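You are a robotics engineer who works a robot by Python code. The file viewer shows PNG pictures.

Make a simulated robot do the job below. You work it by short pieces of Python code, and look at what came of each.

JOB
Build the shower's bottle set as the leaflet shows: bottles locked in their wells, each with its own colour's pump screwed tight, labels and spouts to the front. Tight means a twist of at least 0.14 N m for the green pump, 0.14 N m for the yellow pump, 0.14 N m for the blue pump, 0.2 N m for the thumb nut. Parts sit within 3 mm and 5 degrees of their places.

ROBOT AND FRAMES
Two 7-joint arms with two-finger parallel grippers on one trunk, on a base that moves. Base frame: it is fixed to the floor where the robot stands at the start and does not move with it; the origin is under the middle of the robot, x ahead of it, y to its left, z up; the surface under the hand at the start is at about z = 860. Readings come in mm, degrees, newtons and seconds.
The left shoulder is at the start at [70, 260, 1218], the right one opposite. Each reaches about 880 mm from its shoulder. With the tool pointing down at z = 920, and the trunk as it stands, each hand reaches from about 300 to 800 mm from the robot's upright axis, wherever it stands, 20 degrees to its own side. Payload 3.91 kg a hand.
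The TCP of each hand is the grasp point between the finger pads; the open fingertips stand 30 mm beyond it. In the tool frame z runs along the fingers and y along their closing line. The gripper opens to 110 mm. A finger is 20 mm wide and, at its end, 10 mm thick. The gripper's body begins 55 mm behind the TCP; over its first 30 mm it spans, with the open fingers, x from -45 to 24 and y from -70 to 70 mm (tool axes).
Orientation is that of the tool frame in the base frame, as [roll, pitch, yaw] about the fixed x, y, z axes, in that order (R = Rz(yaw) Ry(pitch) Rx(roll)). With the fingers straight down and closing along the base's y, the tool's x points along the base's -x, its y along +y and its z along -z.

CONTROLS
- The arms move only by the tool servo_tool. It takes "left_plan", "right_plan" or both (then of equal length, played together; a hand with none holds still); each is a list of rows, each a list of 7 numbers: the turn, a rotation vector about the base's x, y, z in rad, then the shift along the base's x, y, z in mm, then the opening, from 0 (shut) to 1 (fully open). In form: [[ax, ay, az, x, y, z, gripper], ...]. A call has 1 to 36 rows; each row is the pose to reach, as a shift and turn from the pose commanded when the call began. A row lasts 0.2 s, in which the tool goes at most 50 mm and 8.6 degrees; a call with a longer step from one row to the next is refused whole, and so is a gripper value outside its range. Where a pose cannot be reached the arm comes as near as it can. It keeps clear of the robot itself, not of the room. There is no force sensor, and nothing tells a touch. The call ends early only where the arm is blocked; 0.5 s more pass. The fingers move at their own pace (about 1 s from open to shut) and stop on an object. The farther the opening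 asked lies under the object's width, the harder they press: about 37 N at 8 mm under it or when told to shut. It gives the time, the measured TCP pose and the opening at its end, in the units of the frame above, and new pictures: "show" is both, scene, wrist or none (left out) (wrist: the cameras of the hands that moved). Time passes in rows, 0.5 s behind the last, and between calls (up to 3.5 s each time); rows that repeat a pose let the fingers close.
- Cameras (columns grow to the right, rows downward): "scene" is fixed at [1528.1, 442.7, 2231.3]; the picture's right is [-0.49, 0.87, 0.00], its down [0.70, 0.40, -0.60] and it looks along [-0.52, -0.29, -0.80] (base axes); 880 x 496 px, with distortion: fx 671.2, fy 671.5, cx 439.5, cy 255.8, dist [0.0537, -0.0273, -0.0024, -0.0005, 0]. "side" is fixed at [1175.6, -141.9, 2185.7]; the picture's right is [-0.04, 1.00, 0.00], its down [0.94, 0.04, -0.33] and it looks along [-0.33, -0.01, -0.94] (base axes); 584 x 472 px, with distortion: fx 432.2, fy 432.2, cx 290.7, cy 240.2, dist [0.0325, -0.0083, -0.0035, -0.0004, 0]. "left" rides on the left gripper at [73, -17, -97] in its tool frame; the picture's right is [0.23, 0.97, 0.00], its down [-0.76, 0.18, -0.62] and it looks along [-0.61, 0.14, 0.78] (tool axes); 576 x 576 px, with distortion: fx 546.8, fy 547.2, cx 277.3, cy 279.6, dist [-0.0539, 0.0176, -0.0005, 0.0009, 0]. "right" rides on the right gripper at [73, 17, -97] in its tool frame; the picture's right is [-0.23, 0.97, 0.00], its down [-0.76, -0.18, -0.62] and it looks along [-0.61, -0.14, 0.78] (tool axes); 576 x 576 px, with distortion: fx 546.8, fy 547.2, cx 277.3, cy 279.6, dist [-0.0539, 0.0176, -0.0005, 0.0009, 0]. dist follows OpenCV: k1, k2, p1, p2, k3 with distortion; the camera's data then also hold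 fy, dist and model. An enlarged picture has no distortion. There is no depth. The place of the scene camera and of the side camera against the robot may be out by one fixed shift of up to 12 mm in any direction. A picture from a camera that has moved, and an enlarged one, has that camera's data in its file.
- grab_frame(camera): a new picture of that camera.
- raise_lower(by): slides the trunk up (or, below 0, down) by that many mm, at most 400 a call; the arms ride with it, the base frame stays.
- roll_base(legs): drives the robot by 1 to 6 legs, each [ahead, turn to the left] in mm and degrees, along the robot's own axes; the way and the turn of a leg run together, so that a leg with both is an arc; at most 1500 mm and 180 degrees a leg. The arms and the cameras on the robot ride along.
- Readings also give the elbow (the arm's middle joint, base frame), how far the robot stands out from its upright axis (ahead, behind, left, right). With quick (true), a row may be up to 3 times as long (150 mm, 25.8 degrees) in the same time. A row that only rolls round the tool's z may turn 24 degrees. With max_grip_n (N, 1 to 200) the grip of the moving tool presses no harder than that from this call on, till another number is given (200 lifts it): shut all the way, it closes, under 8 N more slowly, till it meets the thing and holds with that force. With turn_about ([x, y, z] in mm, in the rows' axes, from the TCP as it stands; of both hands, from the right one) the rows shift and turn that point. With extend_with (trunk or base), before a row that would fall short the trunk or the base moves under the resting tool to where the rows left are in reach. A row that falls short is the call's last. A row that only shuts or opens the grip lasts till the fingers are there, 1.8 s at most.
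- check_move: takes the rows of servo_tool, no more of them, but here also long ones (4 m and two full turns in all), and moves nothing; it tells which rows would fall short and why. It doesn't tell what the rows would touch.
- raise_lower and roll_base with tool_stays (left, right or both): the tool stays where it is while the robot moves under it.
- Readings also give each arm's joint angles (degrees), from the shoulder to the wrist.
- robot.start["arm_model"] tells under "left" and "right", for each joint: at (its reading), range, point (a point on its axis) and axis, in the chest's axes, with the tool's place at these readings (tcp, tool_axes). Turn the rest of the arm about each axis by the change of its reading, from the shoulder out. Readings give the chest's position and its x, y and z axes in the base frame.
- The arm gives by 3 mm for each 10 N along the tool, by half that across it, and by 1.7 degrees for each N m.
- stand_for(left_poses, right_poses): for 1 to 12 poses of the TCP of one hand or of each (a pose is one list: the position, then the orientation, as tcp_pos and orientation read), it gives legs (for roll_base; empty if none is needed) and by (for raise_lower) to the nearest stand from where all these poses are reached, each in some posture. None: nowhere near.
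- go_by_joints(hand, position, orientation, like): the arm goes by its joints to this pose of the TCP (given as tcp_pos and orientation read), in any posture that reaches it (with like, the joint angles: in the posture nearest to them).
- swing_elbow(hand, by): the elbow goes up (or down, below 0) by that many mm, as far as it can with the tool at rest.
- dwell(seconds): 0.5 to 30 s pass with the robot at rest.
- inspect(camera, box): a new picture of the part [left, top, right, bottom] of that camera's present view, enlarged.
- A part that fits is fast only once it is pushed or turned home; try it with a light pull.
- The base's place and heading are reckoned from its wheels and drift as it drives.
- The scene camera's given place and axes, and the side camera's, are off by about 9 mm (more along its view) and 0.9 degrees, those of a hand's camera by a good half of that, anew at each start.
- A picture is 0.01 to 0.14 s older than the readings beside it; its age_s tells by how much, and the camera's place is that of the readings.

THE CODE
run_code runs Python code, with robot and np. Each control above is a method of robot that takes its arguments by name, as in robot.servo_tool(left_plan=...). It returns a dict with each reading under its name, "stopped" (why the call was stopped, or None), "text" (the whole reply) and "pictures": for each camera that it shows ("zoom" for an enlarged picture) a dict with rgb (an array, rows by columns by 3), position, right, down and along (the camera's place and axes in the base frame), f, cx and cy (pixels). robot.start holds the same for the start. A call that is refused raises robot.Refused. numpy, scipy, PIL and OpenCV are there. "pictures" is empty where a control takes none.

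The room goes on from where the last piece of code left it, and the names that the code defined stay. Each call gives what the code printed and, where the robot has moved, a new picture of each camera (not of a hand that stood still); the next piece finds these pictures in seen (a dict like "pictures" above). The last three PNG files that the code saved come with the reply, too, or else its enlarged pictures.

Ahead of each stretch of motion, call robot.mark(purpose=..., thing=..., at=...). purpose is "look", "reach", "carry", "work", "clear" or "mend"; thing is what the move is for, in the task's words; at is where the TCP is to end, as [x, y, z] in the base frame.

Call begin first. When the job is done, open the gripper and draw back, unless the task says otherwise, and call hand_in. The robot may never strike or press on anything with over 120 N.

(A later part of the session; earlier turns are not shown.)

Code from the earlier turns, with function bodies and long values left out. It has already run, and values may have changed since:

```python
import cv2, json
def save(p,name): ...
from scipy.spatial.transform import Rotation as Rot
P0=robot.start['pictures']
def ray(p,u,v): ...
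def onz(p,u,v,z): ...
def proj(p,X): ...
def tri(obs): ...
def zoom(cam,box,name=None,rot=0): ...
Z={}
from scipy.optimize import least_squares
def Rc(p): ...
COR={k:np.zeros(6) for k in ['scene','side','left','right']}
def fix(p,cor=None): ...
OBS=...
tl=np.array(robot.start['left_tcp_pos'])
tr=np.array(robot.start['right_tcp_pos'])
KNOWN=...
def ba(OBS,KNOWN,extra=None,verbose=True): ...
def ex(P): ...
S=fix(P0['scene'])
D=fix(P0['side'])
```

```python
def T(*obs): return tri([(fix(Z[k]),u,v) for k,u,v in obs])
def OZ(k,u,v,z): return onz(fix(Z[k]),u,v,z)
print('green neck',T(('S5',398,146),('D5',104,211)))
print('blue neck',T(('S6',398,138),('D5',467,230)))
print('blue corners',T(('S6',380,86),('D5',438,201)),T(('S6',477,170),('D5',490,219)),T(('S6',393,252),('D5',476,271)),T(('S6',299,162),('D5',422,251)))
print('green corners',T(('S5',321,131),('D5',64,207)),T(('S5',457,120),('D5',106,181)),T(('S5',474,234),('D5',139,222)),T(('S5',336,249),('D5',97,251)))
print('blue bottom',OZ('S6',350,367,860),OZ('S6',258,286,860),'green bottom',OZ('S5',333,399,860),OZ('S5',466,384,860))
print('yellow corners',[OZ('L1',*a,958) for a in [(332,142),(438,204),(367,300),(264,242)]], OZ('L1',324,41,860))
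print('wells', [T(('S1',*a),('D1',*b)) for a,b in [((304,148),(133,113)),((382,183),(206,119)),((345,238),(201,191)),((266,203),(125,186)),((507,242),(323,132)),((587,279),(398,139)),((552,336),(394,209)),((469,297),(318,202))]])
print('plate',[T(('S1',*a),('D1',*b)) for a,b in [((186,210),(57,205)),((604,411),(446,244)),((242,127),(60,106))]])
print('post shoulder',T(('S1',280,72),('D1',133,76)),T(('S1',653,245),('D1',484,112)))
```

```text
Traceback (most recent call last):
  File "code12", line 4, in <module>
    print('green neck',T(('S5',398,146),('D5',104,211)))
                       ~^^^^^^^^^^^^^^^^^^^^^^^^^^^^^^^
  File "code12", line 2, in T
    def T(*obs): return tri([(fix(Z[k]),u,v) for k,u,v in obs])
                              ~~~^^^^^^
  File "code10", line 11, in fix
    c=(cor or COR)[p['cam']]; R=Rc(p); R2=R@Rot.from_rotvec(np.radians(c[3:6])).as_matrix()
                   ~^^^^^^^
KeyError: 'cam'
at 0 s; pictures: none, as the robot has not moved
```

```python
def zoom(cam,box,name=None,rot=0):
    r=robot.inspect(camera=cam,box=[int(b) for b in box]); p=r['pictures']['zoom']; p['cam']=cam
    if name: save(np.rot90(p['rgb'],rot).copy(),name)
    return p
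for k in Z: Z[k]['cam']={'L':'left','R':'right','S':'scene','D':'side'}[k[0]]
print('green neck',T(('S5',398,146),('D5',104,211)))
print('blue neck',T(('S6',398,138),('D5',467,230)))
print('blue corners',T(('S6',380,86),('D5',438,201)),T(('S6',477,170),('D5',490,219)),T(('S6',393,252),('D5',476,271)),T(('S6',299,162),('D5',422,251)))
print('green corners',T(('S5',321,131),('D5',64,207)),T(('S5',457,120),('D5',106,181)),T(('S5',474,234),('D5',139,222)),T(('S5',336,249),('D5',97,251)))
print('blue bottom',OZ('S6',350,367,860),OZ('S6',258,286,860),'green bottom',OZ('S5',333,399,860),OZ('S5',466,384,860))
print('yellow corners',[OZ('L1',*a,958) for a in [(332,142),(438,204),(367,300),(264,242)]], OZ('L1',324,41,860))
print('wells', [T(('S1',*a),('D1',*b)) for a,b in [((304,148),(133,113)),((382,183),(206,119)),((345,238),(201,191)),((266,203),(125,186)),((507,242),(323,132)),((587,279),(398,139)),((552,336),(394,209)),((469,297),(318,202))]])
print('plate',[T(('S1',*a),('D1',*b)) for a,b in [((186,210),(57,205)),((604,411),(446,244)),((242,127),(60,106))]])
print('post shoulder',T(('S1',280,72),('D1',133,76)),T(('S1',653,245),('D1',484,112)))
zoom('right',[450,280,550,380],'a.png',2)
```

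```text
green neck (array([894.5, 120.7, 984.2]), [1.2, 1.2])
blue neck (array([896.6, 388.7, 983.9]), [0.5, 0.5])
blue corners (array([872.3, 375.8, 966.9]), [0.7, 0.7]) (array([882.9, 415.9, 962.8]), [0.1, 0.1]) (array([922.6, 402.7, 959.7]), [0.2, 0.2]) (array([909.8, 362.6, 962.1]), [0.2, 0.2])
green corners (array([890.8,  93.3, 966.6]), [1.2, 1.2]) (array([866.3, 127.3, 963.6]), [1.1, 1.1]) (array([897.3, 151.4, 961. ]), [0.0, 0.0]) (array([923.1, 117.6, 963.6]), [1.8, 1.8])
blue bottom [923.1 403.9 860. ] [911.9 363.3 860. ] green bottom [925.2 117.4 860. ] [898.3 153.1 860. ]
yellow corners [array([506.7, 370.1, 958. ]), array([519.5, 410.8, 958. ]), array([560.1, 397.2, 958. ]), array([546.5, 356.2, 958. ])] [504.4 369.9 860. ]
wells [(array([345.1, 302. , 890.2]), [0.4, 0.4]), (array([347. , 354.6, 889.5]), [0.3, 0.3]), (array([403.5, 348.6, 889.5]), [2.4, 2.4]), (array([400.1, 295.7, 886.8]), [2.8, 2.8]), (array([354.3, 437.6, 890.8]), [0.1, 0.1]), (array([360. , 489.1, 894.2]), [0.4, 0.4]), (array([413.9, 482.8, 892.8]), [1.9, 1.9]), (array([410. , 430. , 891.6]), [2.0, 2.0])]
plate [(array([406.7, 252. , 862.3]), [0.3, 0.3]), (array([427.2, 528.9, 865.9]), [0.3, 0.3]), (array([324.1, 257.9, 862.7]), [0.5, 0.5])]
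post shoulder (array([368.1, 275.9, 971.7]), [0.1, 0.1]) (array([385.2, 511.5, 972. ]), [0.0, 0.0])
at 0 s; pictures: a.png
```

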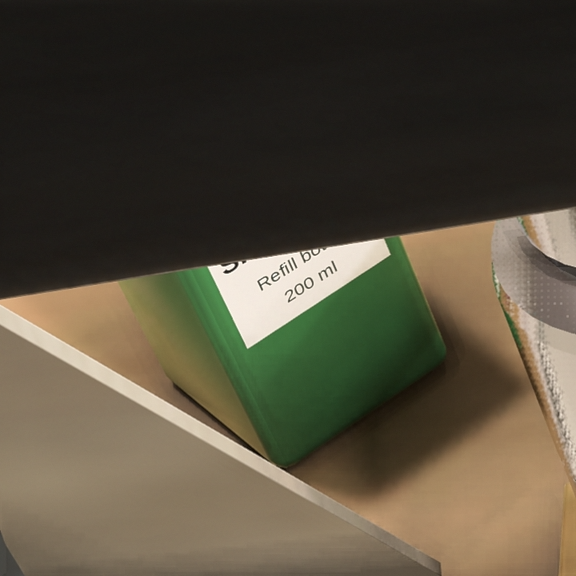

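```python
Z['S7']=zoom('scene',[490,0,700,220],'a.png')
Z['D7']=zoom('side',[270,0,440,130],'b.png')
p=robot.grab_frame(camera='scene'); print(p['text'])
```

```text
taken
at 0 s; pictures: a.png, b.png
```

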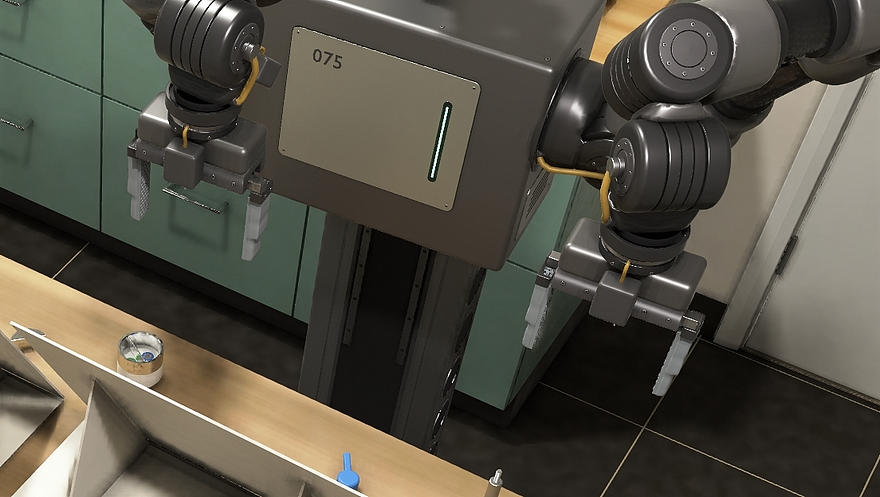

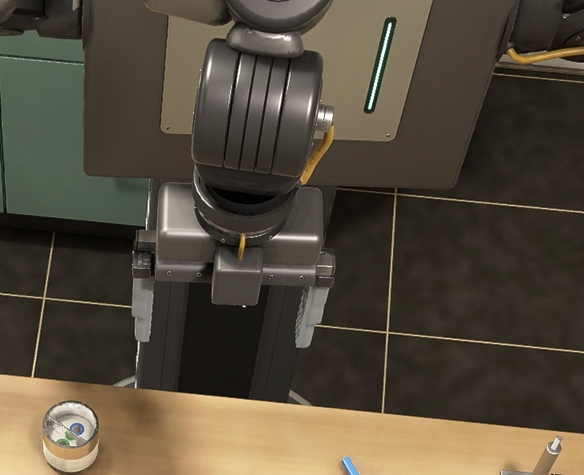

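```python
print('chest corner',T(('S7',497,270),('D7',455,188)),'plate screw',T(('S7',446,204),('D7',388,134)))
def plane(k,a,b):
    o,d1=ray(fix(Z[k]),*a);_,d2=ray(fix(Z[k]),*b);n=np.cross(d1,d2);n/=np.linalg.norm(n);return n,n@o
def vline(pl,z):
    A=np.array([p[0][:2] for p in pl]);b=np.array([p[1]-p[0][2]*z for p in pl]);return np.linalg.solve(A,b)
print('col right front',vline([plane('S7',(327,213),(299,390)),plane('D7',(138,345),(136,388))],800))
print('col left front',vline([plane('S7',(456,262),(418,447)),plane('D7',(300,345),(291,403))],800))
n,d=plane('S7',(486,270),(444,455)); print('col left back, for y=90', (d-n[1]*90-n[2]*800)/n[0], 'y=100',(d-n[1]*100-n[2]*800)/n[0])
print('cup',T(('S7',140,350),('D7',70,425)))
print('edge',OZ('D7',5,376,860),OZ('D7',580,432,860),OZ('S7',3,256,860),OZ('S7',515,495,860))
AM=robot.start['arm_model']
def fk(hand,q):
    m=AM[hand]; R=np.eye(3); t=np.zeros(3); pts=[];axs=[]
    for i in range(7):
        p=R@np.array(m['point'][i])+t; a=R@np.array(m['axis'][i]); pts.append(p); axs.append(a)
        Ri=Rot.from_rotvec(a/np.linalg.norm(a)*np.radians(q[i]-m['at'][i])).as_matrix()
        R=Ri@R; t=Ri@(t-p)+p
    return R@np.array(m['tcp'])+t, R@np.array(m['tool_axes']).T, np.array(pts), np.array(axs)
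for h in ['left','right']:
    print(h,fk(h,[0,0,0,0,0,0,0])[:3])
```

```text
chest corner (array([ 137.8,  173.2, 1045.6]), [0.5, 0.5]) plate screw (array([ 134.6,   98.1, 1105.8]), [0.1, 0.1])
col right front [ -86.3 -113.2]
col left front [-45.1  87.2]
col left back, for y=90 -211.22859004617436 y=100 -167.0283460033374
cup (array([ 319.3, -182. ,  901. ]), [1.2, 1.2])
edge [ 234.3 -253.3  860. ] [273.2 342.3 860. ] [ 220.3 -442.4  860. ] [274.3 288.6 860. ]
left (array([  69.8,  260. , -877.9]), array([[-1.,  0.,  0.],
       [ 0.,  1., -0.],
       [-0., -0., -1.]]), array([[  69.8,  187.6,    0.1],
       [  69.8,  260. ,    0.1],
       [  69.8,  260. , -113.4],
       [ 100.8,  260. , -378.3],
       [  69.8,  260. , -610.5],
       [  69.9,  260. , -687.9],
       [  69.8,  260. , -742.9]]))
right (array([  69.8, -260. , -878. ]), array([[-1., -0.,  0.],
       [-0.,  1.,  0.],
       [-0.,  0., -1.]]), array([[  69.8, -187.9,    0.1],
       [  69.8, -260.3,    0.1],
       [  69.8, -260.2, -113.4],
       [ 100.8, -260.2, -378.3],
       [  69.8, -260.2, -610.4],
       [  69.8, -260.1, -688. ],
       [  69.8, -260.1, -743. ]]))
at 0 s; pictures: none, as the robot has not moved
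```

```python
def Rz(a): return Rot.from_euler('z',a,degrees=True).as_matrix()
def circ(c,r,n=48,R=np.eye(3)):
    t=np.linspace(0,2*np.pi,n+1); return np.array(c)+(np.stack([r*np.cos(t),r*np.sin(t),0*t],1))@R.T
def rect(c,a,b,yaw):
    return np.array(c)+np.array([[a,b,0],[-a,b,0],[-a,-b,0],[a,-b,0],[a,b,0]])@Rz(yaw).T
def over(p,lines,name,col=(255,0,0),fixed=False,scale=1,gain=1.0):
    q=p if fixed else fix(p); im=p['rgb'].copy()
    if gain!=1: im=(255*(im/255.)**(1/gain)).astype(np.uint8)
    if scale!=1: im=cv2.resize(im,None,fx=scale,fy=scale,interpolation=cv2.INTER_CUBIC)
    for L in lines:
        uv=(np.atleast_2d(proj(q,L))+0.5)*scale-0.5
        cv2.polylines(im,[np.round(uv*16).astype(np.int32)],False,col,1,cv2.LINE_AA,4)
    save(im,name)
HC=np.array([376.0,393.6,0]);HY=-4.12
def H(x,y,z): return HC+Rz(HY)@np.array([x,y,z])
def holder():
    L=[rect(H(0,0,865),42,139,HY)]
    for y in(-68,0,68): L+=[rect(H(0,y,886),23.5,23.5,HY)]
    for y in(-118,118): L+=[circ(H(0,y,972),7),circ(H(0,y,987),3)]
    return L
Z['S8']=zoom('scene',[590,200,736,305]);Z['D8']=zoom('side',[412,112,512,190])
over(Z['S8'],holder(),'a.png',gain=1.8,scale=1.5);over(Z['D8'],holder(),'b.png',gain=1.8,scale=2)
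```

```text
at 0 s; pictures: a.png, b.png
```

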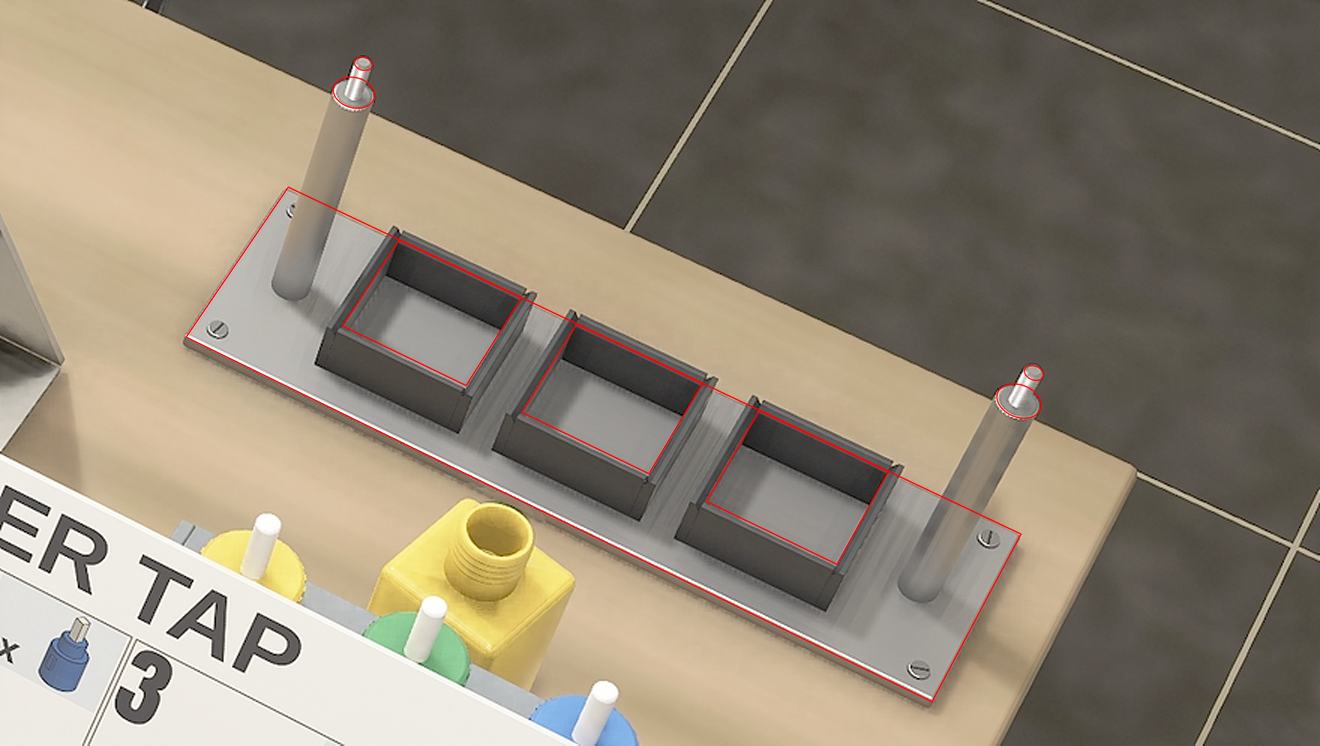

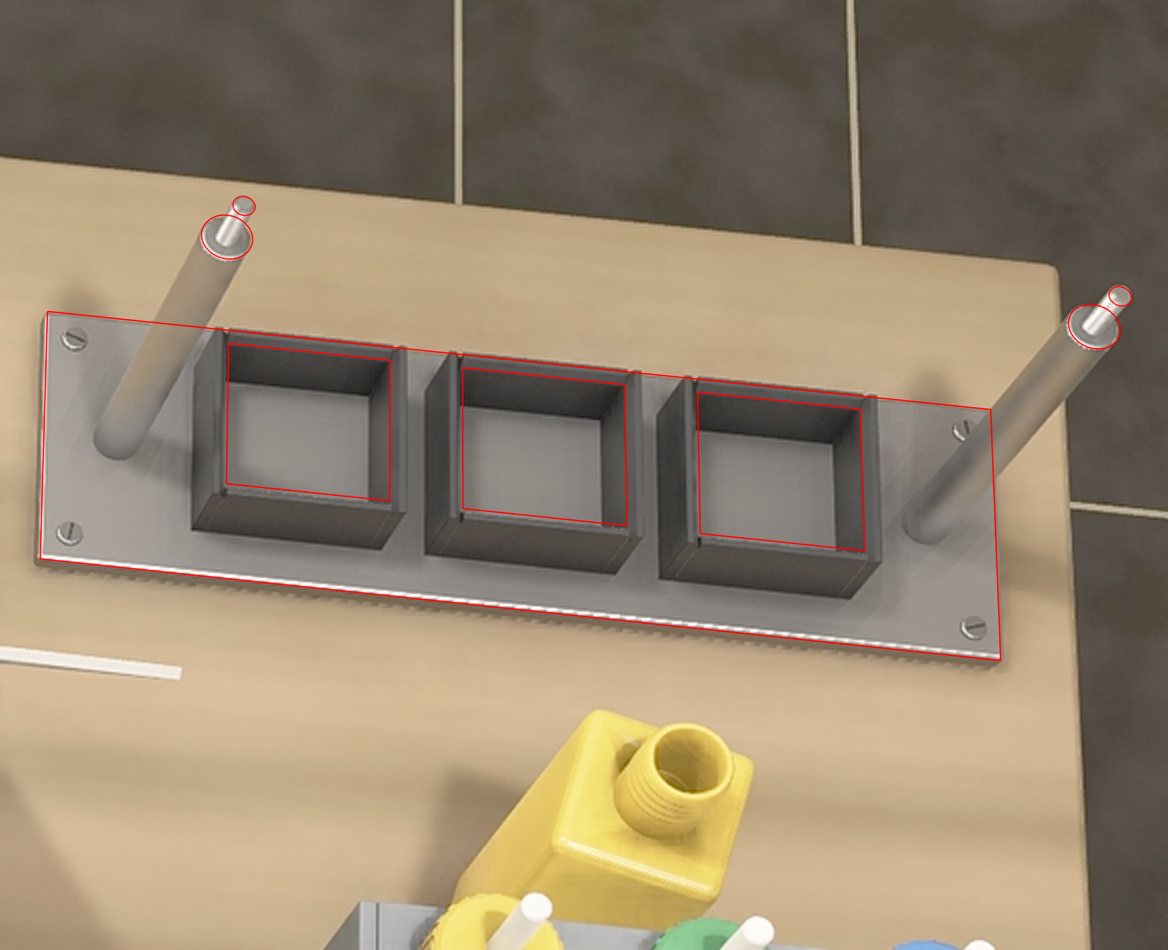

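```python
from scipy.spatial.transform import Slerp
from scipy.interpolate import CubicSpline
def bottle(c,yaw,z0=860,a=22):
    c=np.array([c[0],c[1],0.]);L=[rect(c+[0,0,z0],a,a,yaw),rect(c+[0,0,z0+102],a,a,yaw),circ(c+[0,0,z0+125],12),circ(c+[0,0,z0+125],9.5)]
    for i in range(4): L.append(np.array([L[0][i],L[1][i]]))
    return L
YB=np.array([530.7,383.0]);
Z['L3']=zoom('left',[255,55,385,185])
over(Z['L3'],bottle(YB,162.5),'a.png',scale=1.5)
over(Z['D8'],bottle(YB,162.5),'b.png',scale=2)
def RT(h,pitch=0):  # tool down, tool x (camera side) at heading h
    return Rz(h)@Rot.from_euler('y',pitch,degrees=True).as_matrix()@np.diag([1.,-1,-1])
def Rori(o): return Rot.from_euler('xyz',o,degrees=True).as_matrix()
def ori(R): return [float(a) for a in Rot.from_matrix(R).as_euler('xyz',degrees=True)]
LAST=robot.start
CMD={h:[np.array(LAST[h+'_tcp_pos'],float),RT(180),1.0] for h in('left','right')}
def path(hand,wps,v=42,w=7.5,n=None,blend=25,ease=True):
    """wps: list of (pos,R,open); smooth rows through them (corners rounded by blend mm)"""
    p0,R0,g0=CMD[hand]; P=[p0];Rs=[R0];G=[g0]
    for p,R,g in wps:
        P.append(np.array(p,float) if p is not None else P[-1]);Rs.append(R if R is not None else Rs[-1]);G.append(g if g is not None else G[-1])
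    P=np.array(P);rr=Rot.from_matrix(np.array(Rs))
    seg=[max(np.linalg.norm(P[i+1]-P[i])/v,np.degrees((rr[i+1]*rr[i].inv()).magnitude())/w,1e-3) for i in range(len(P)-1)]
    s=np.concatenate([[0],np.cumsum(seg)]);Tt=s[-1];sl=Slerp(s,rr)
    acc=min(1.5,np.sqrt(Tt)) if ease else 0
    if n is None: n=max(1,int(np.ceil(Tt+acc)))
    t=np.arange(1,n+1)/n
    if ease and n>2:
        ta=min(0.5,1.5/n);vm=1/(1-ta)
        u=np.where(t<ta,vm*t*t/(2*ta),np.where(t>1-ta,1-vm*(1-t)**2/(2*ta),vm*(t-ta/2)))
    else: u=t
    out=[]
    for a in np.clip(u*Tt,0,Tt):
        b=min(blend/v,a,Tt-a); ss=np.linspace(a-b,a+b,9)
        p=np.array([np.interp(ss,s,P[:,k]).mean() for k in range(3)])
        out.append((p,sl(min(a,Tt)).as_matrix(),float(np.interp(a,s,G))))
    return out
def rows(hand,poses):
    p0,R0,_=CMD[hand]
    return [[float(x) for x in list(Rot.from_matrix(R@R0.T).as_rotvec())+list(p-p0)+[min(1,max(0,g))]] for p,R,g in poses]
def report(r,hands=('left','right')):
    if r['stopped']: print('STOPPED',r['stopped'],'\n',r['text'])
    for h in hands:
        p=np.array(r[h+'_tcp_pos']);R=Rori(r[h+'_orientation'])
        e=np.degrees(Rot.from_matrix(R@CMD[h][1].T).as_rotvec())
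        print(h,'t',r['time_s'],'tcp',p,'err',p-CMD[h][0],'rot err',[round(float(x),2) for x in e],'hd',round(np.degrees(np.arctan2(R[1,0],R[0,0])),1),'open',r[h+'_opening'],'\n   q',r[h+'_joint angles'],'elbow',r[h+'_elbow'],'chest',r['chest position'])
def play(plans,check=False,**kw):
    global LAST
    a={h+'_plan':rows(h,p) for h,p in plans.items()}
    if check:
        r=robot.check_move(**a); print(r['text']); return r
    r=robot.servo_tool(**a,**kw); LAST=r
    for h,p in plans.items(): CMD[h]=[p[-1][0].copy(),p[-1][1].copy(),p[-1][2]]
    report(r,list(plans)); return r
pl=path('left',[([YB[0],YB[1],1110],RT(162.5),0.68),([YB[0],YB[1],1050],None,None)])
pr=path('right',[([372,-15,1262],RT(192),1.0)],n=len(pl))
print(len(pl)); r=play({'left':pl,'right':pr},check=True); print(r.keys())
```

```text
8
right hand would fall short: row 2, 3, 4, 5, 6, 7, 8 (row 2: joint 5, 7 at its end (1 is at the shoulder); short by 8.0 mm and 1.0 degrees; another posture of the arm reaches the last pose; with extend_with the robot looks for a place from which the rows are in reach)
dict_keys(['stopped', 'text', 'right hand would fall short', 'pictures'])
at 0 s; pictures: scene, side, a.png, b.png
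```

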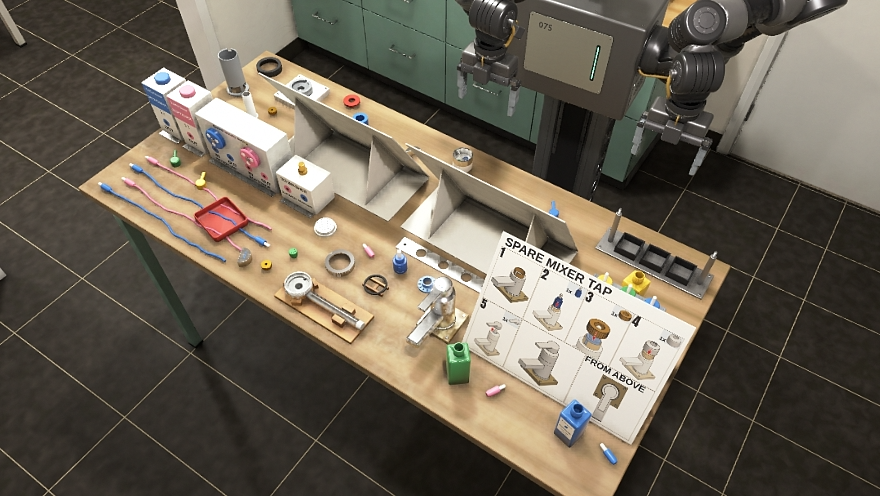

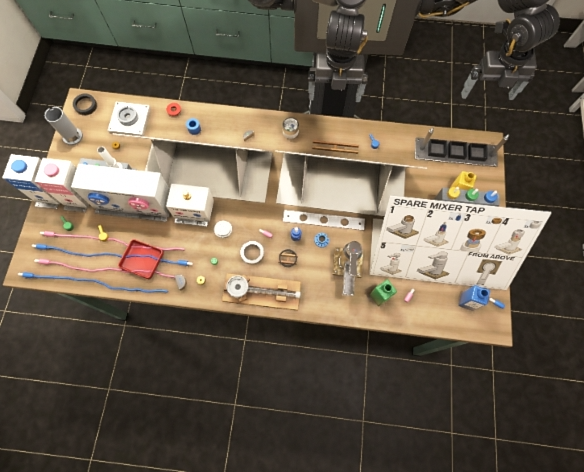

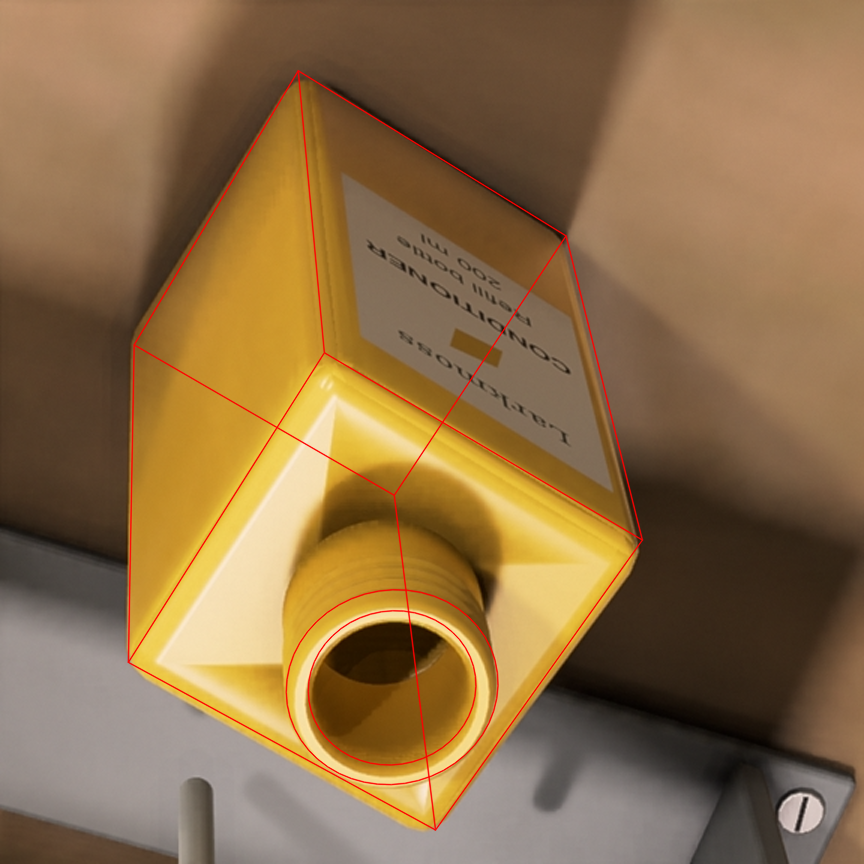

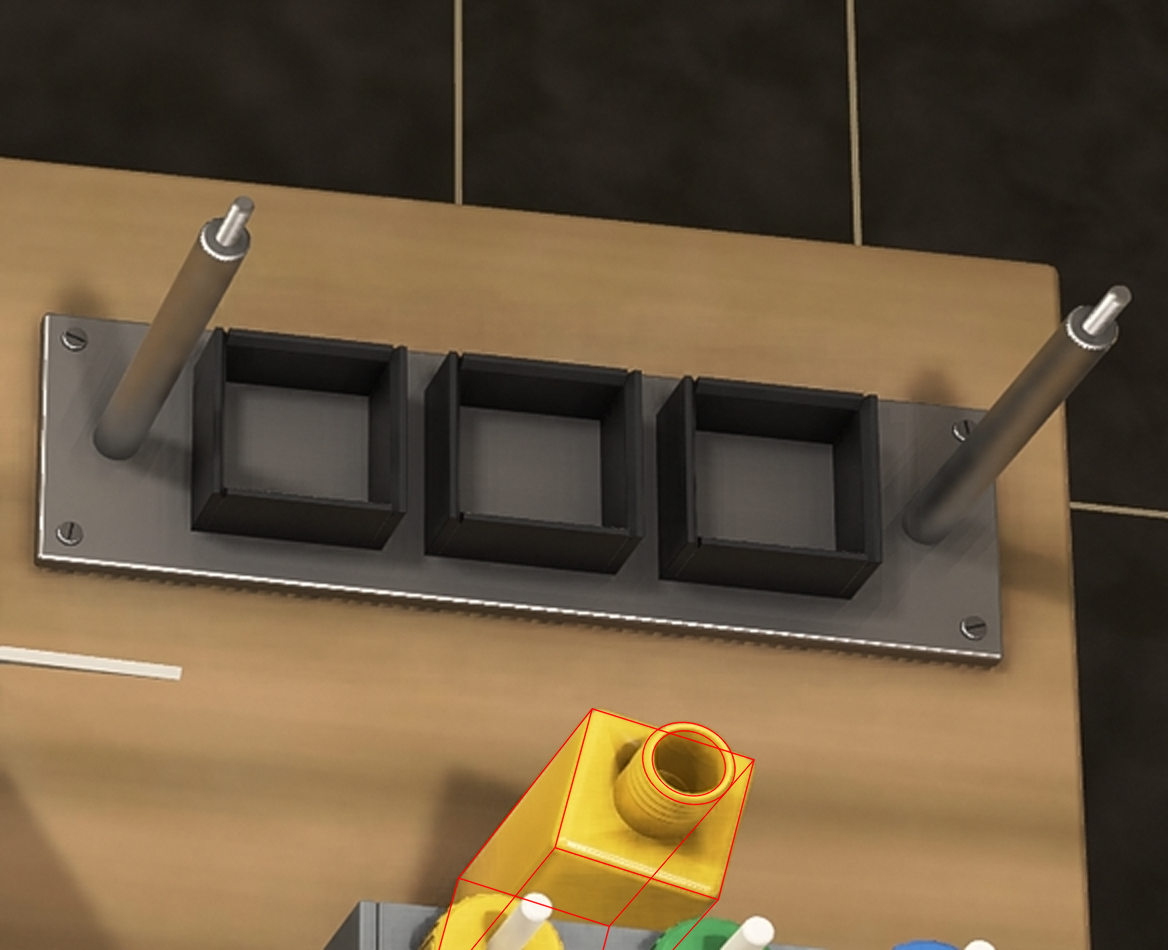

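```python
def camat(hand,p,R):
    # nominal wrist camera at a tool pose
    p0=np.array(robot.start[hand+'_tcp_pos']);R0=RT(180);c=dict(P0[hand]);A=R@R0.T
    c['position']=p+A@(c['position']-p0)
    for k in('right','down','along'): c[k]=A@c[k]
    return c
leaf=np.array([[556,-212,1124],[585,209,1124],[442,219,865],[413,-202,865]])
for p,h,pi in [([372,-59,1260],180,0),([372,-59,1260],192,0),([380,-40,1230],195,0),([400,-59,1260],195,10),([400,-59,1260],195,-10),([380,-70,1240],205,0),([420,-59,1260],200,-15)]:
    R=RT(h,pi);print(p,h,pi,R[:,2],proj(camat('right',np.array(p,float),R),leaf).round().tolist())
    play({'right':path('right',[(p,R,1.0)],n=8)},check=True)
```

```text
[372, -59, 1260] 180 0 [ 0.  0. -1.] [[118.0, 401.0], [790.0, 327.0], [630.0, -19.0], [131.0, 62.0]]
right hand would fall short: row 2, 3, 4, 5, 6, 7, 8 (row 2: joint 5, 7 at its end (1 is at the shoulder); short by 13.0 mm and 0.0 degrees; another posture of the arm reaches the last pose; with extend_with the robot looks for a place from which the rows are in reach)
[372, -59, 1260] 192 0 [ 0.  0. -1.] [[45.0, 373.0], [684.0, 393.0], [596.0, 56.0], [112.0, 28.0]]
right hand would fall short: row 2, 3, 4, 5, 6, 7, 8 (row 2: joint 5, 7 at its end (1 is at the shoulder); short by 10.0 mm and 1.0 degrees; another posture of the arm reaches the last pose; with extend_with the robot looks for a place from which the rows are in reach)
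[380, -40, 1230] 195 0 [ 0.  0. -1.] [[-28.0, 392.0], [661.0, 436.0], [584.0, 73.0], [73.0, 17.0]]
right hand would fall short: row 2, 3, 4, 5, 6, 7, 8 (row 2: joint 5, 7 at its end (1 is at the shoulder); short by 10.0 mm and 1.0 degrees; another posture of the arm reaches the last pose; with extend_with the robot looks for a place from which the rows are in reach)
[400, -59, 1260] 195 10 [ 0.2  0.  -1. ] [[3.0, 282.0], [654.0, 307.0], [600.0, -53.0], [62.0, -115.0]]
right hand would fall short: row 2, 3, 4, 5, 6, 7, 8 (row 2: joint 5, 7 at its end (1 is at the shoulder); short by 7.0 mm and 2.0 degrees; another posture of the arm reaches the last pose; with extend_with the robot looks for a place from which the rows are in reach)
[400, -59, 1260] 195 -10 [-0.2 -0.  -1. ] [[20.0, 383.0], [712.0, 456.0], [602.0, 123.0], [134.0, 66.0]]
every row is in reach
[380, -70, 1240] 205 0 [ 0.  0. -1.] [[-33.0, 347.0], [609.0, 463.0], [575.0, 125.0], [105.0, -18.0]]
every row is in reach
[420, -59, 1260] 200 -15 [-0.2 -0.1 -1. ] [[-7.0, 359.0], [706.0, 500.0], [602.0, 167.0], [146.0, 67.0]]
every row is in reach
at 0 s; pictures: scene, side
```

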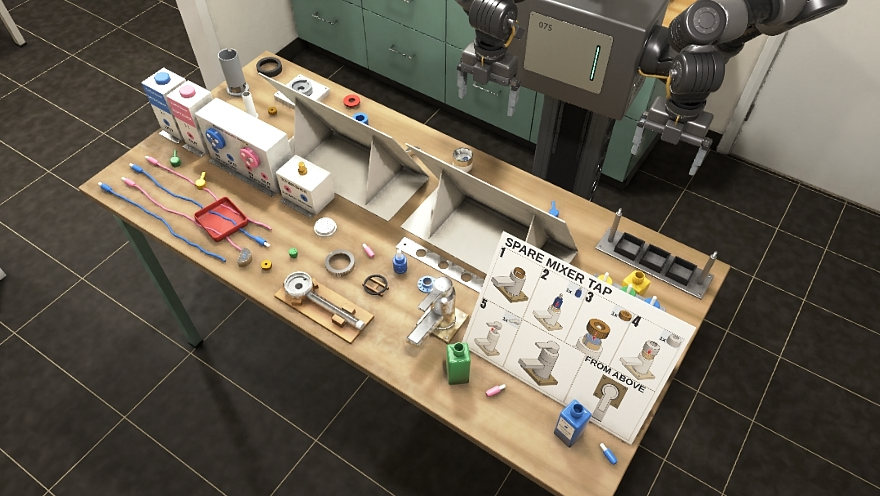

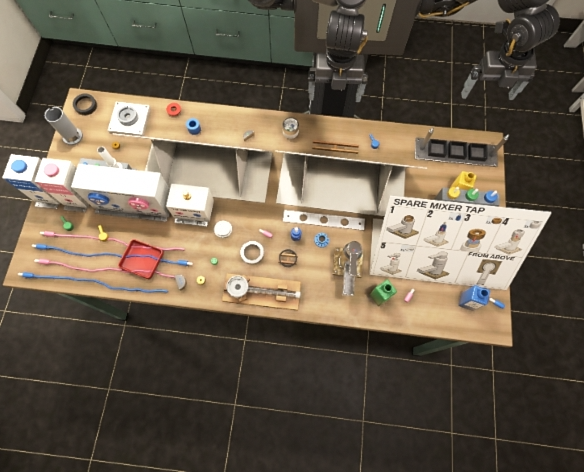

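```python
pr=path('right',[([385,-55,1262],RT(198,-8),1.0)])
r=play({'right':pr},check=True)
if 'every row' in r['text']:
    robot.mark(purpose='look',thing='leaflet of the bottle set',at=[385,-55,1262])
    r=play({'right':pr})
    zoom('right',[60,0,340,260],'a.png',2);zoom('right',[300,0,576,276],'b.png',2)
```

```text
every row is in reach
right t 1.4 tcp [ 383.7  -54.8 1262.7] err [-1.3  0.2  0.7] rot err [-0.09, -0.03, 0.21] hd -161.8 open 109.9 
   q [145.7, 7.0, -105.4, 102.1, -71.6, 60.0, 167.0] elbow [288.7, -276.5, 1526.1] chest [-0.1, 0.4, 1216.7]
at 1 s; pictures: scene, right, side, a.png, b.png
```

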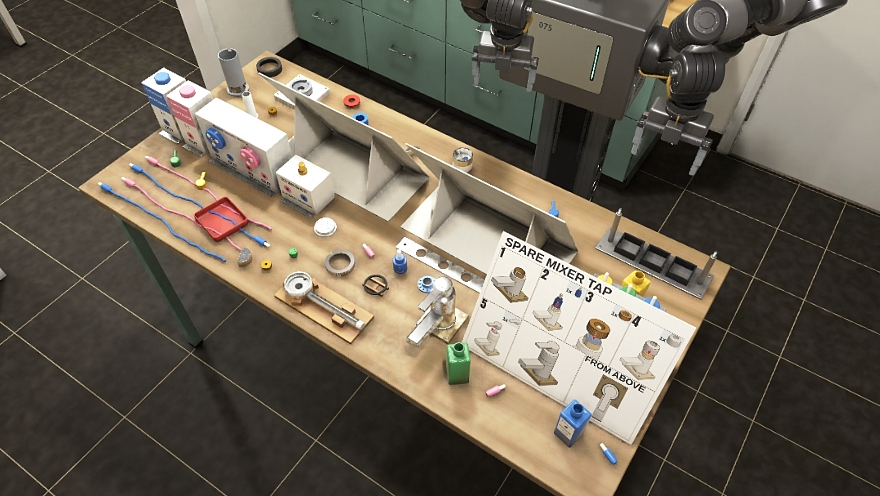

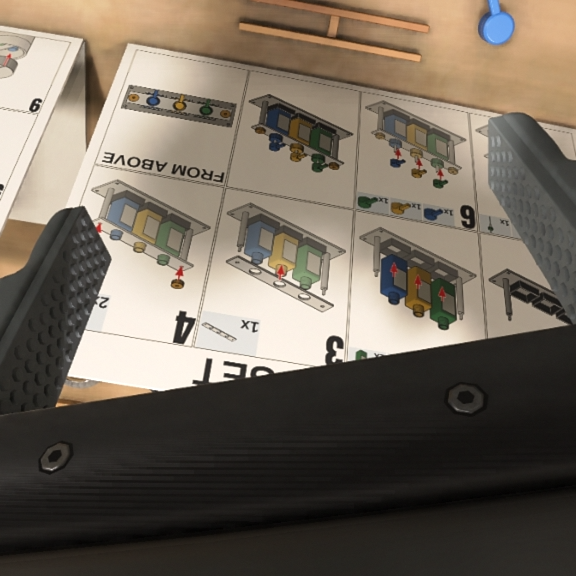

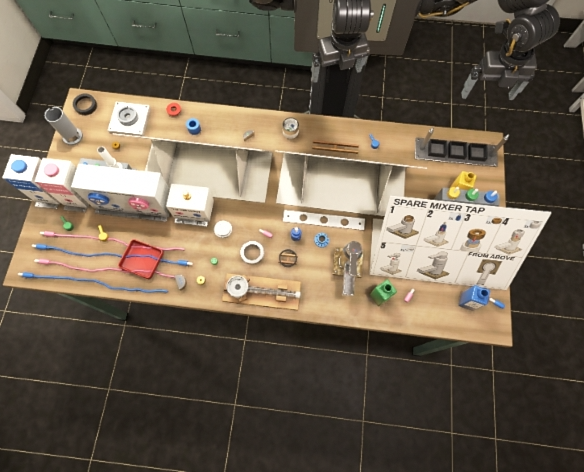

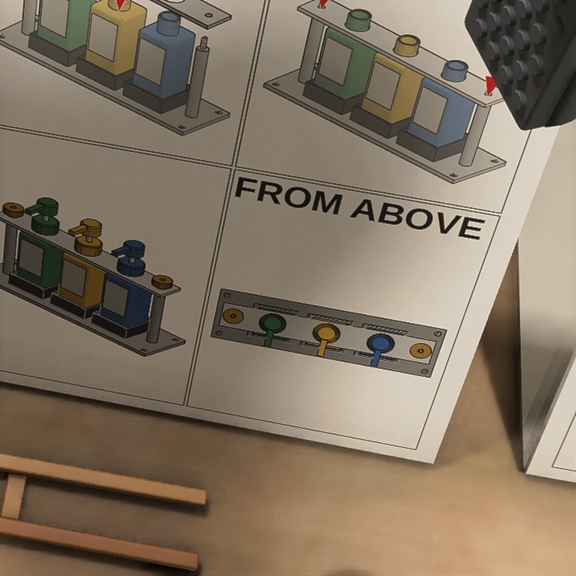

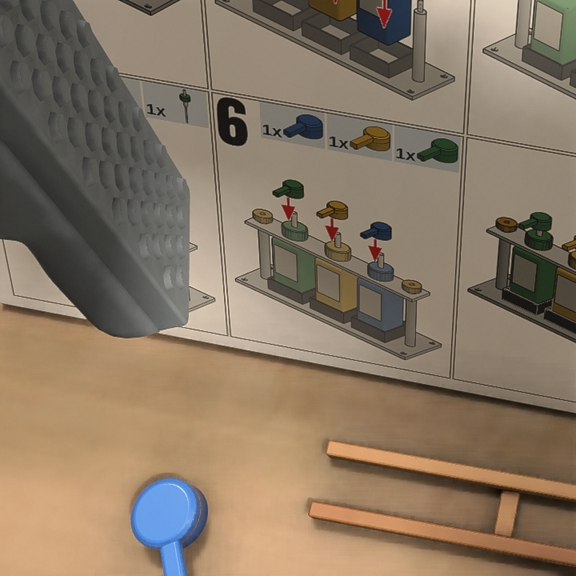

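```python
Z['R2']=zoom('right',[225,0,545,200])
Z['R2b']=zoom('right',[100,60,260,160],'c.png',2)
pl=path('left',[([YB[0]-4,YB[1],1090],RT(162.5),0.66),([YB[0],YB[1],1035],None,None)],blend=35)
r=play({'left':pl},check=True)
if 'every row' in r['text']:
    robot.mark(purpose='reach',thing='yellow bottle',at=[YB[0],YB[1],962])
    r=play({'left':pl})
    Z['L4']=zoom('left',[0,0,576,576]);over(Z['L4'],bottle(YB,162.5),'a.png',scale=1.5)
    Z['D9']=zoom('side',[425,120,525,210]);save(Z['D9'],'b.png')
```

```text
every row is in reach
left t 3.5 tcp [ 532.6  383.4 1034.7] err [ 1.9  0.4 -0.3] rot err [0.13, 0.07, 0.3] hd 162.8 open 72.9 
   q [-50.6, 142.3, 35.4, 100.1, -57.7, 25.0, 127.5] elbow [325.9, 475.1, 1395.5] chest [-0.3, 0.1, 1217.4]
at 3 s; pictures: scene, left, side, c.png, a.png, b.png
```

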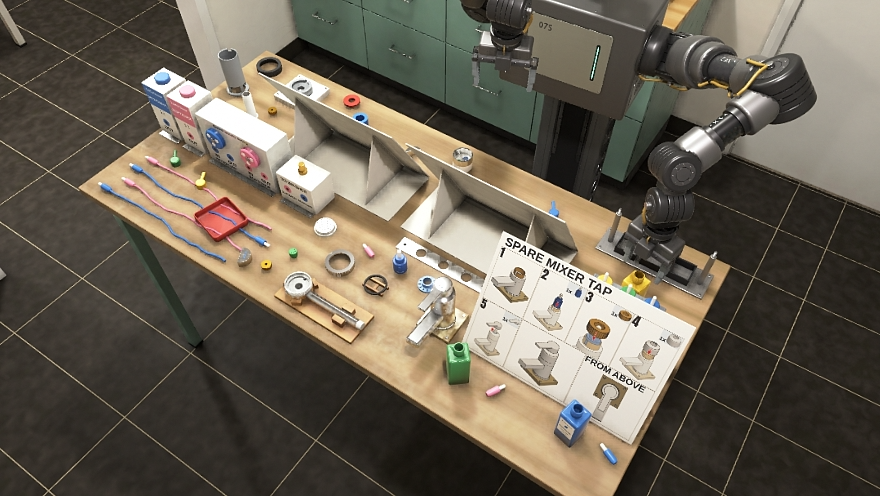

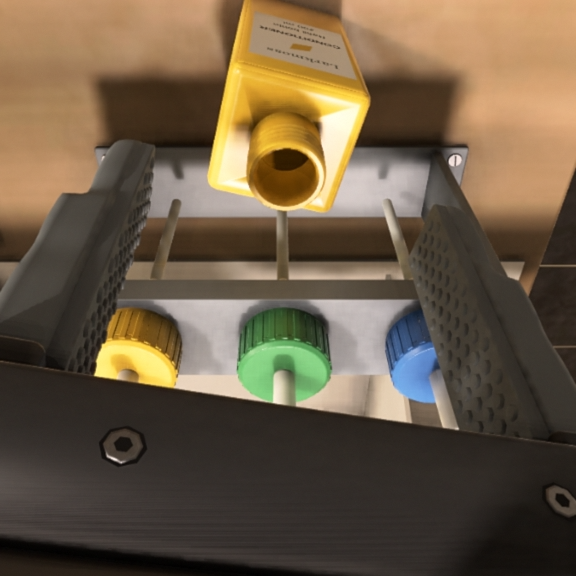

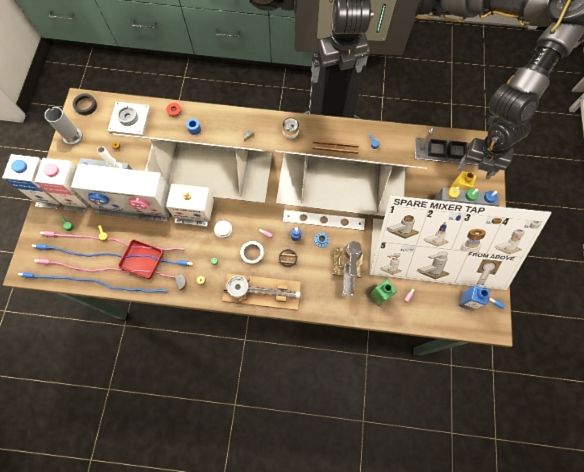

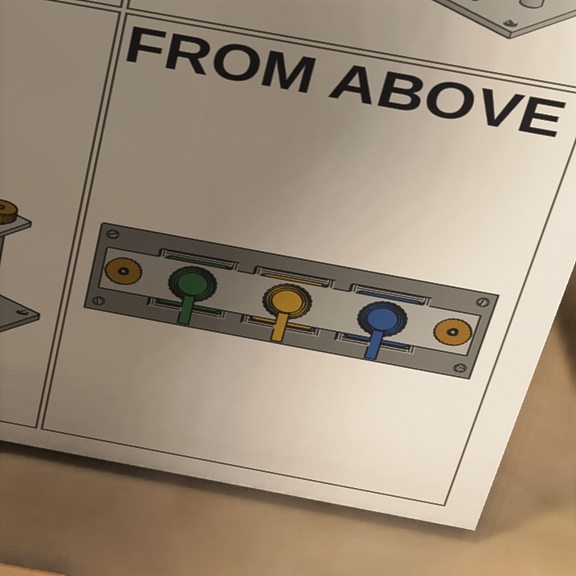

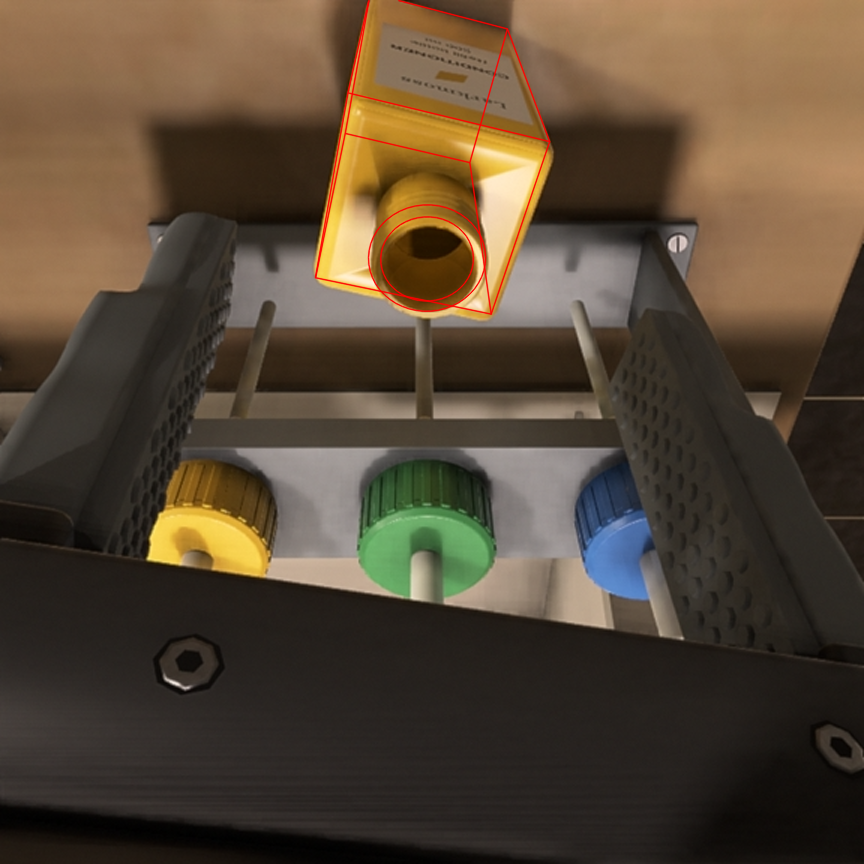

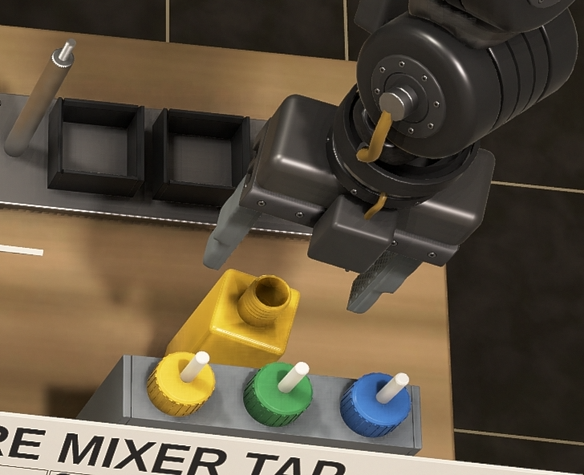

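```python
def tool(r,h): return np.array(r[h+'_tcp_pos'],float),Rori(r[h+'_orientation'])
def fingers(p,R,op,w=10):
    L=[]
    for s in(-1,1):
        y=s*op/2; L.append(p+np.array([[w,y,-10],[w,y,30],[-w,y,30],[-w,y,-10]])@R.T)
    return L
p,R=tool(LAST,'left')
Z['L5']=zoom('left',[80,120,220,260]);Z['L6']=zoom('left',[380,180,520,320])
over(Z['L5'],fingers(p,R,72.9),'a.png',gain=1.6,scale=1.5);over(Z['L6'],fingers(p,R,72.9),'b.png',gain=1.6,scale=1.5)
over(Z['D9'],fingers(p,R,72.9),'c.png',gain=1.4,scale=2)
print(R.T@(Z['L5']['position']-p), R.T@Rc(Z['L5']))
p0,R0=tool(robot.start,'left');print(R0.T@(P0['left']['position']-p0))
np.set_printoptions(precision=4);print(R.T@Rc(Z['L5']),R0.T@Rc(P0['left']));np.set_printoptions(precision=1)
```

```text
[ 74.8 -17.8 -98.2] [[ 0.2 -0.8 -0.6]
 [ 1.   0.2  0.1]
 [-0.  -0.6  0.8]]
[ 72.9 -16.9 -97. ]
[[ 0.2261 -0.7617 -0.6072]
 [ 0.9741  0.1766  0.1412]
 [-0.0003 -0.6234  0.7819]] [[ 0.2267 -0.7611 -0.6078]
 [ 0.974   0.1768  0.1419]
 [-0.0006 -0.6241  0.7813]]
at 3 s; pictures: a.png, b.png, c.png
```

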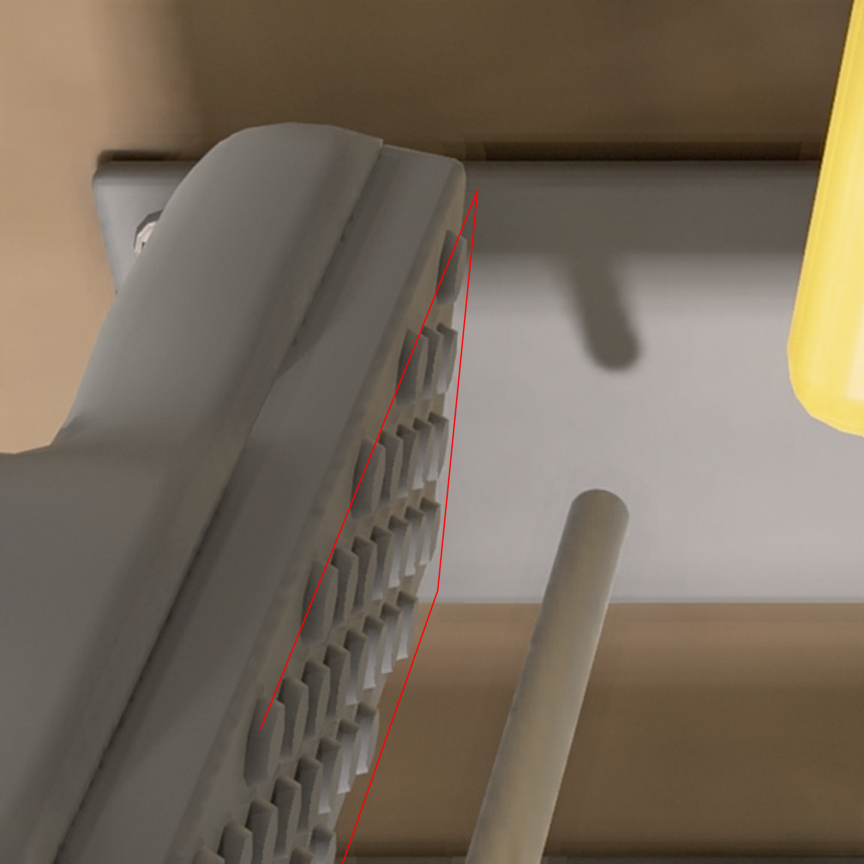

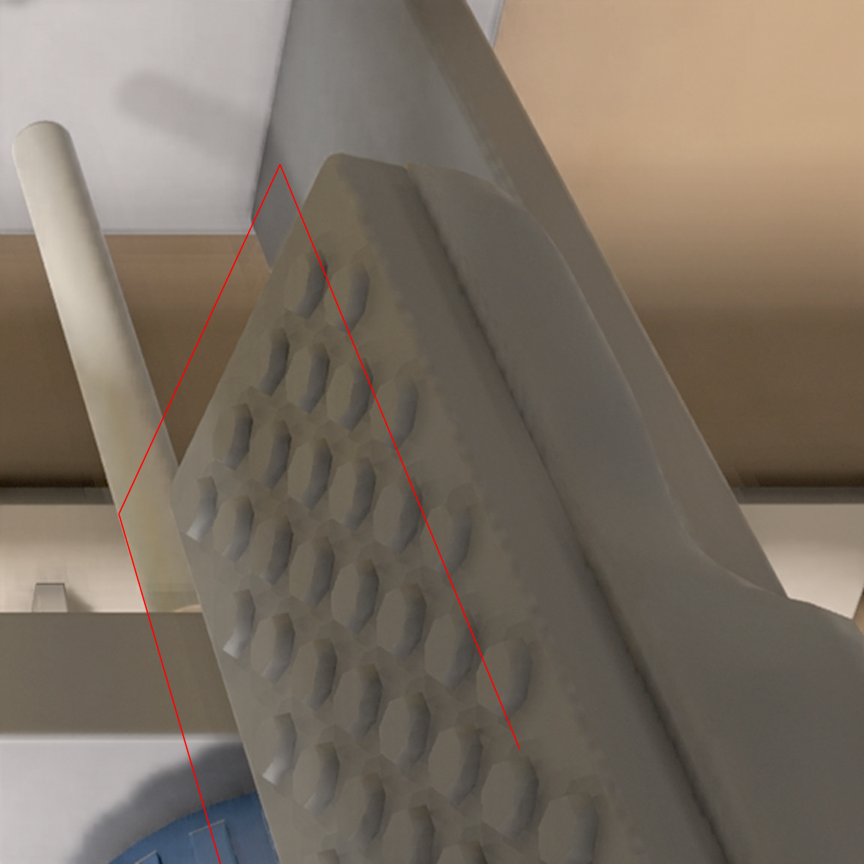

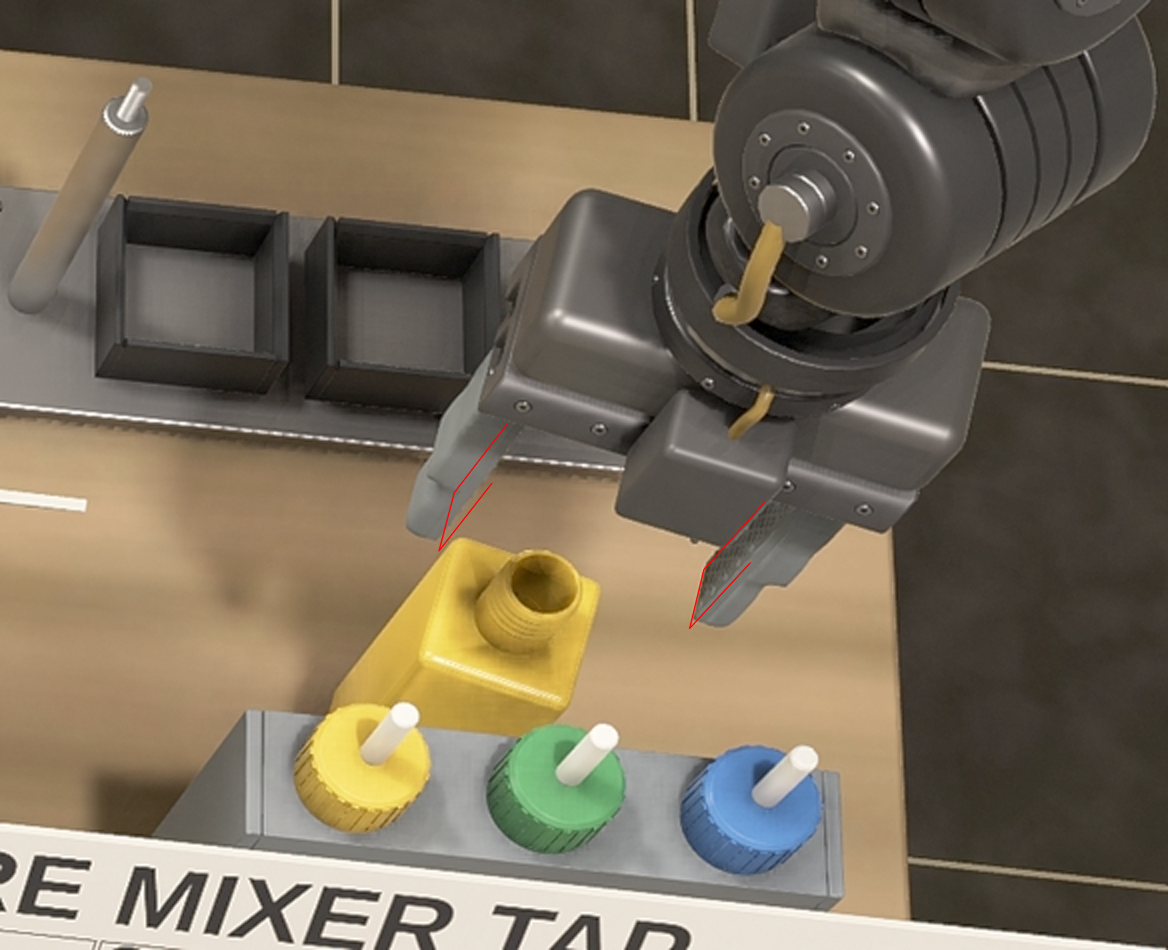

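```python
MNT={}
for h,sy in(('left',-1),('right',1)):
    a=np.array([-73,-17*sy,94.]);a/=np.linalg.norm(a);rg=np.array([-17*sy,73,0.]);rg/=np.linalg.norm(rg);MNT[h]=(np.array([73,17*sy,-97.]),np.stack([rg,np.cross(a,rg),a],1))
def toolcam(p):
    t,M=MNT[p['cam']];R=Rc(p)@M.T;return np.array(p['position'])-R@t,R
def toolfk(r,h):
    p,R,_,_=fk(h,r[h+'_joint angles']);A=np.array(r['chest axes']).T;return np.array(r['chest position'])+A@p,A@R
print(toolcam(Z['L5'])[0],toolfk(LAST,'left')[0],tool(LAST,'left')[0],CMD['left'][0])
print(toolcam(Z['R2'])[0],toolfk(LAST,'right')[0],tool(LAST,'right')[0],CMD['right'][0])
pl=path('left',[([YB[0],YB[1],963],None,0.62)],v=30)
pl+=[(pl[-1][0],pl[-1][1],0.0)]
r=play({'left':pl},max_grip_n=25)
Z['L7']=zoom('left',[0,0,576,576]);print(toolcam(Z['L7'])[0],toolfk(LAST,'left')[0])
over(Z['L7'],bottle(YB,162.5,861),'a.png',scale=1.5)
```

```text
[ 530.6  383.1 1035.9] [ 530.7  383.7 1035. ] [ 532.6  383.4 1034.7] [ 530.7  383.  1035. ]
[ 382.9  -56.4 1262.7] [ 383.3  -55.1 1262.2] [ 383.9  -55.  1262.8] [ 385.  -55. 1262.]
left t 6.0 tcp [530.1 384.5 963.1] err [-0.6  1.5  0.1] rot err [0.16, 0.16, 0.2] hd 162.7 open 45.8 
   q [-59.3, 141.9, 34.6, 99.7, -52.0, 17.9, 128.5] elbow [345.3, 477.9, 1352.0] chest [-0.2, 0.3, 1217.4]
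[529.4 384.1 963.4] [530.1 384.4 962.2]
at 6 s; pictures: scene, left, side, a.png
```

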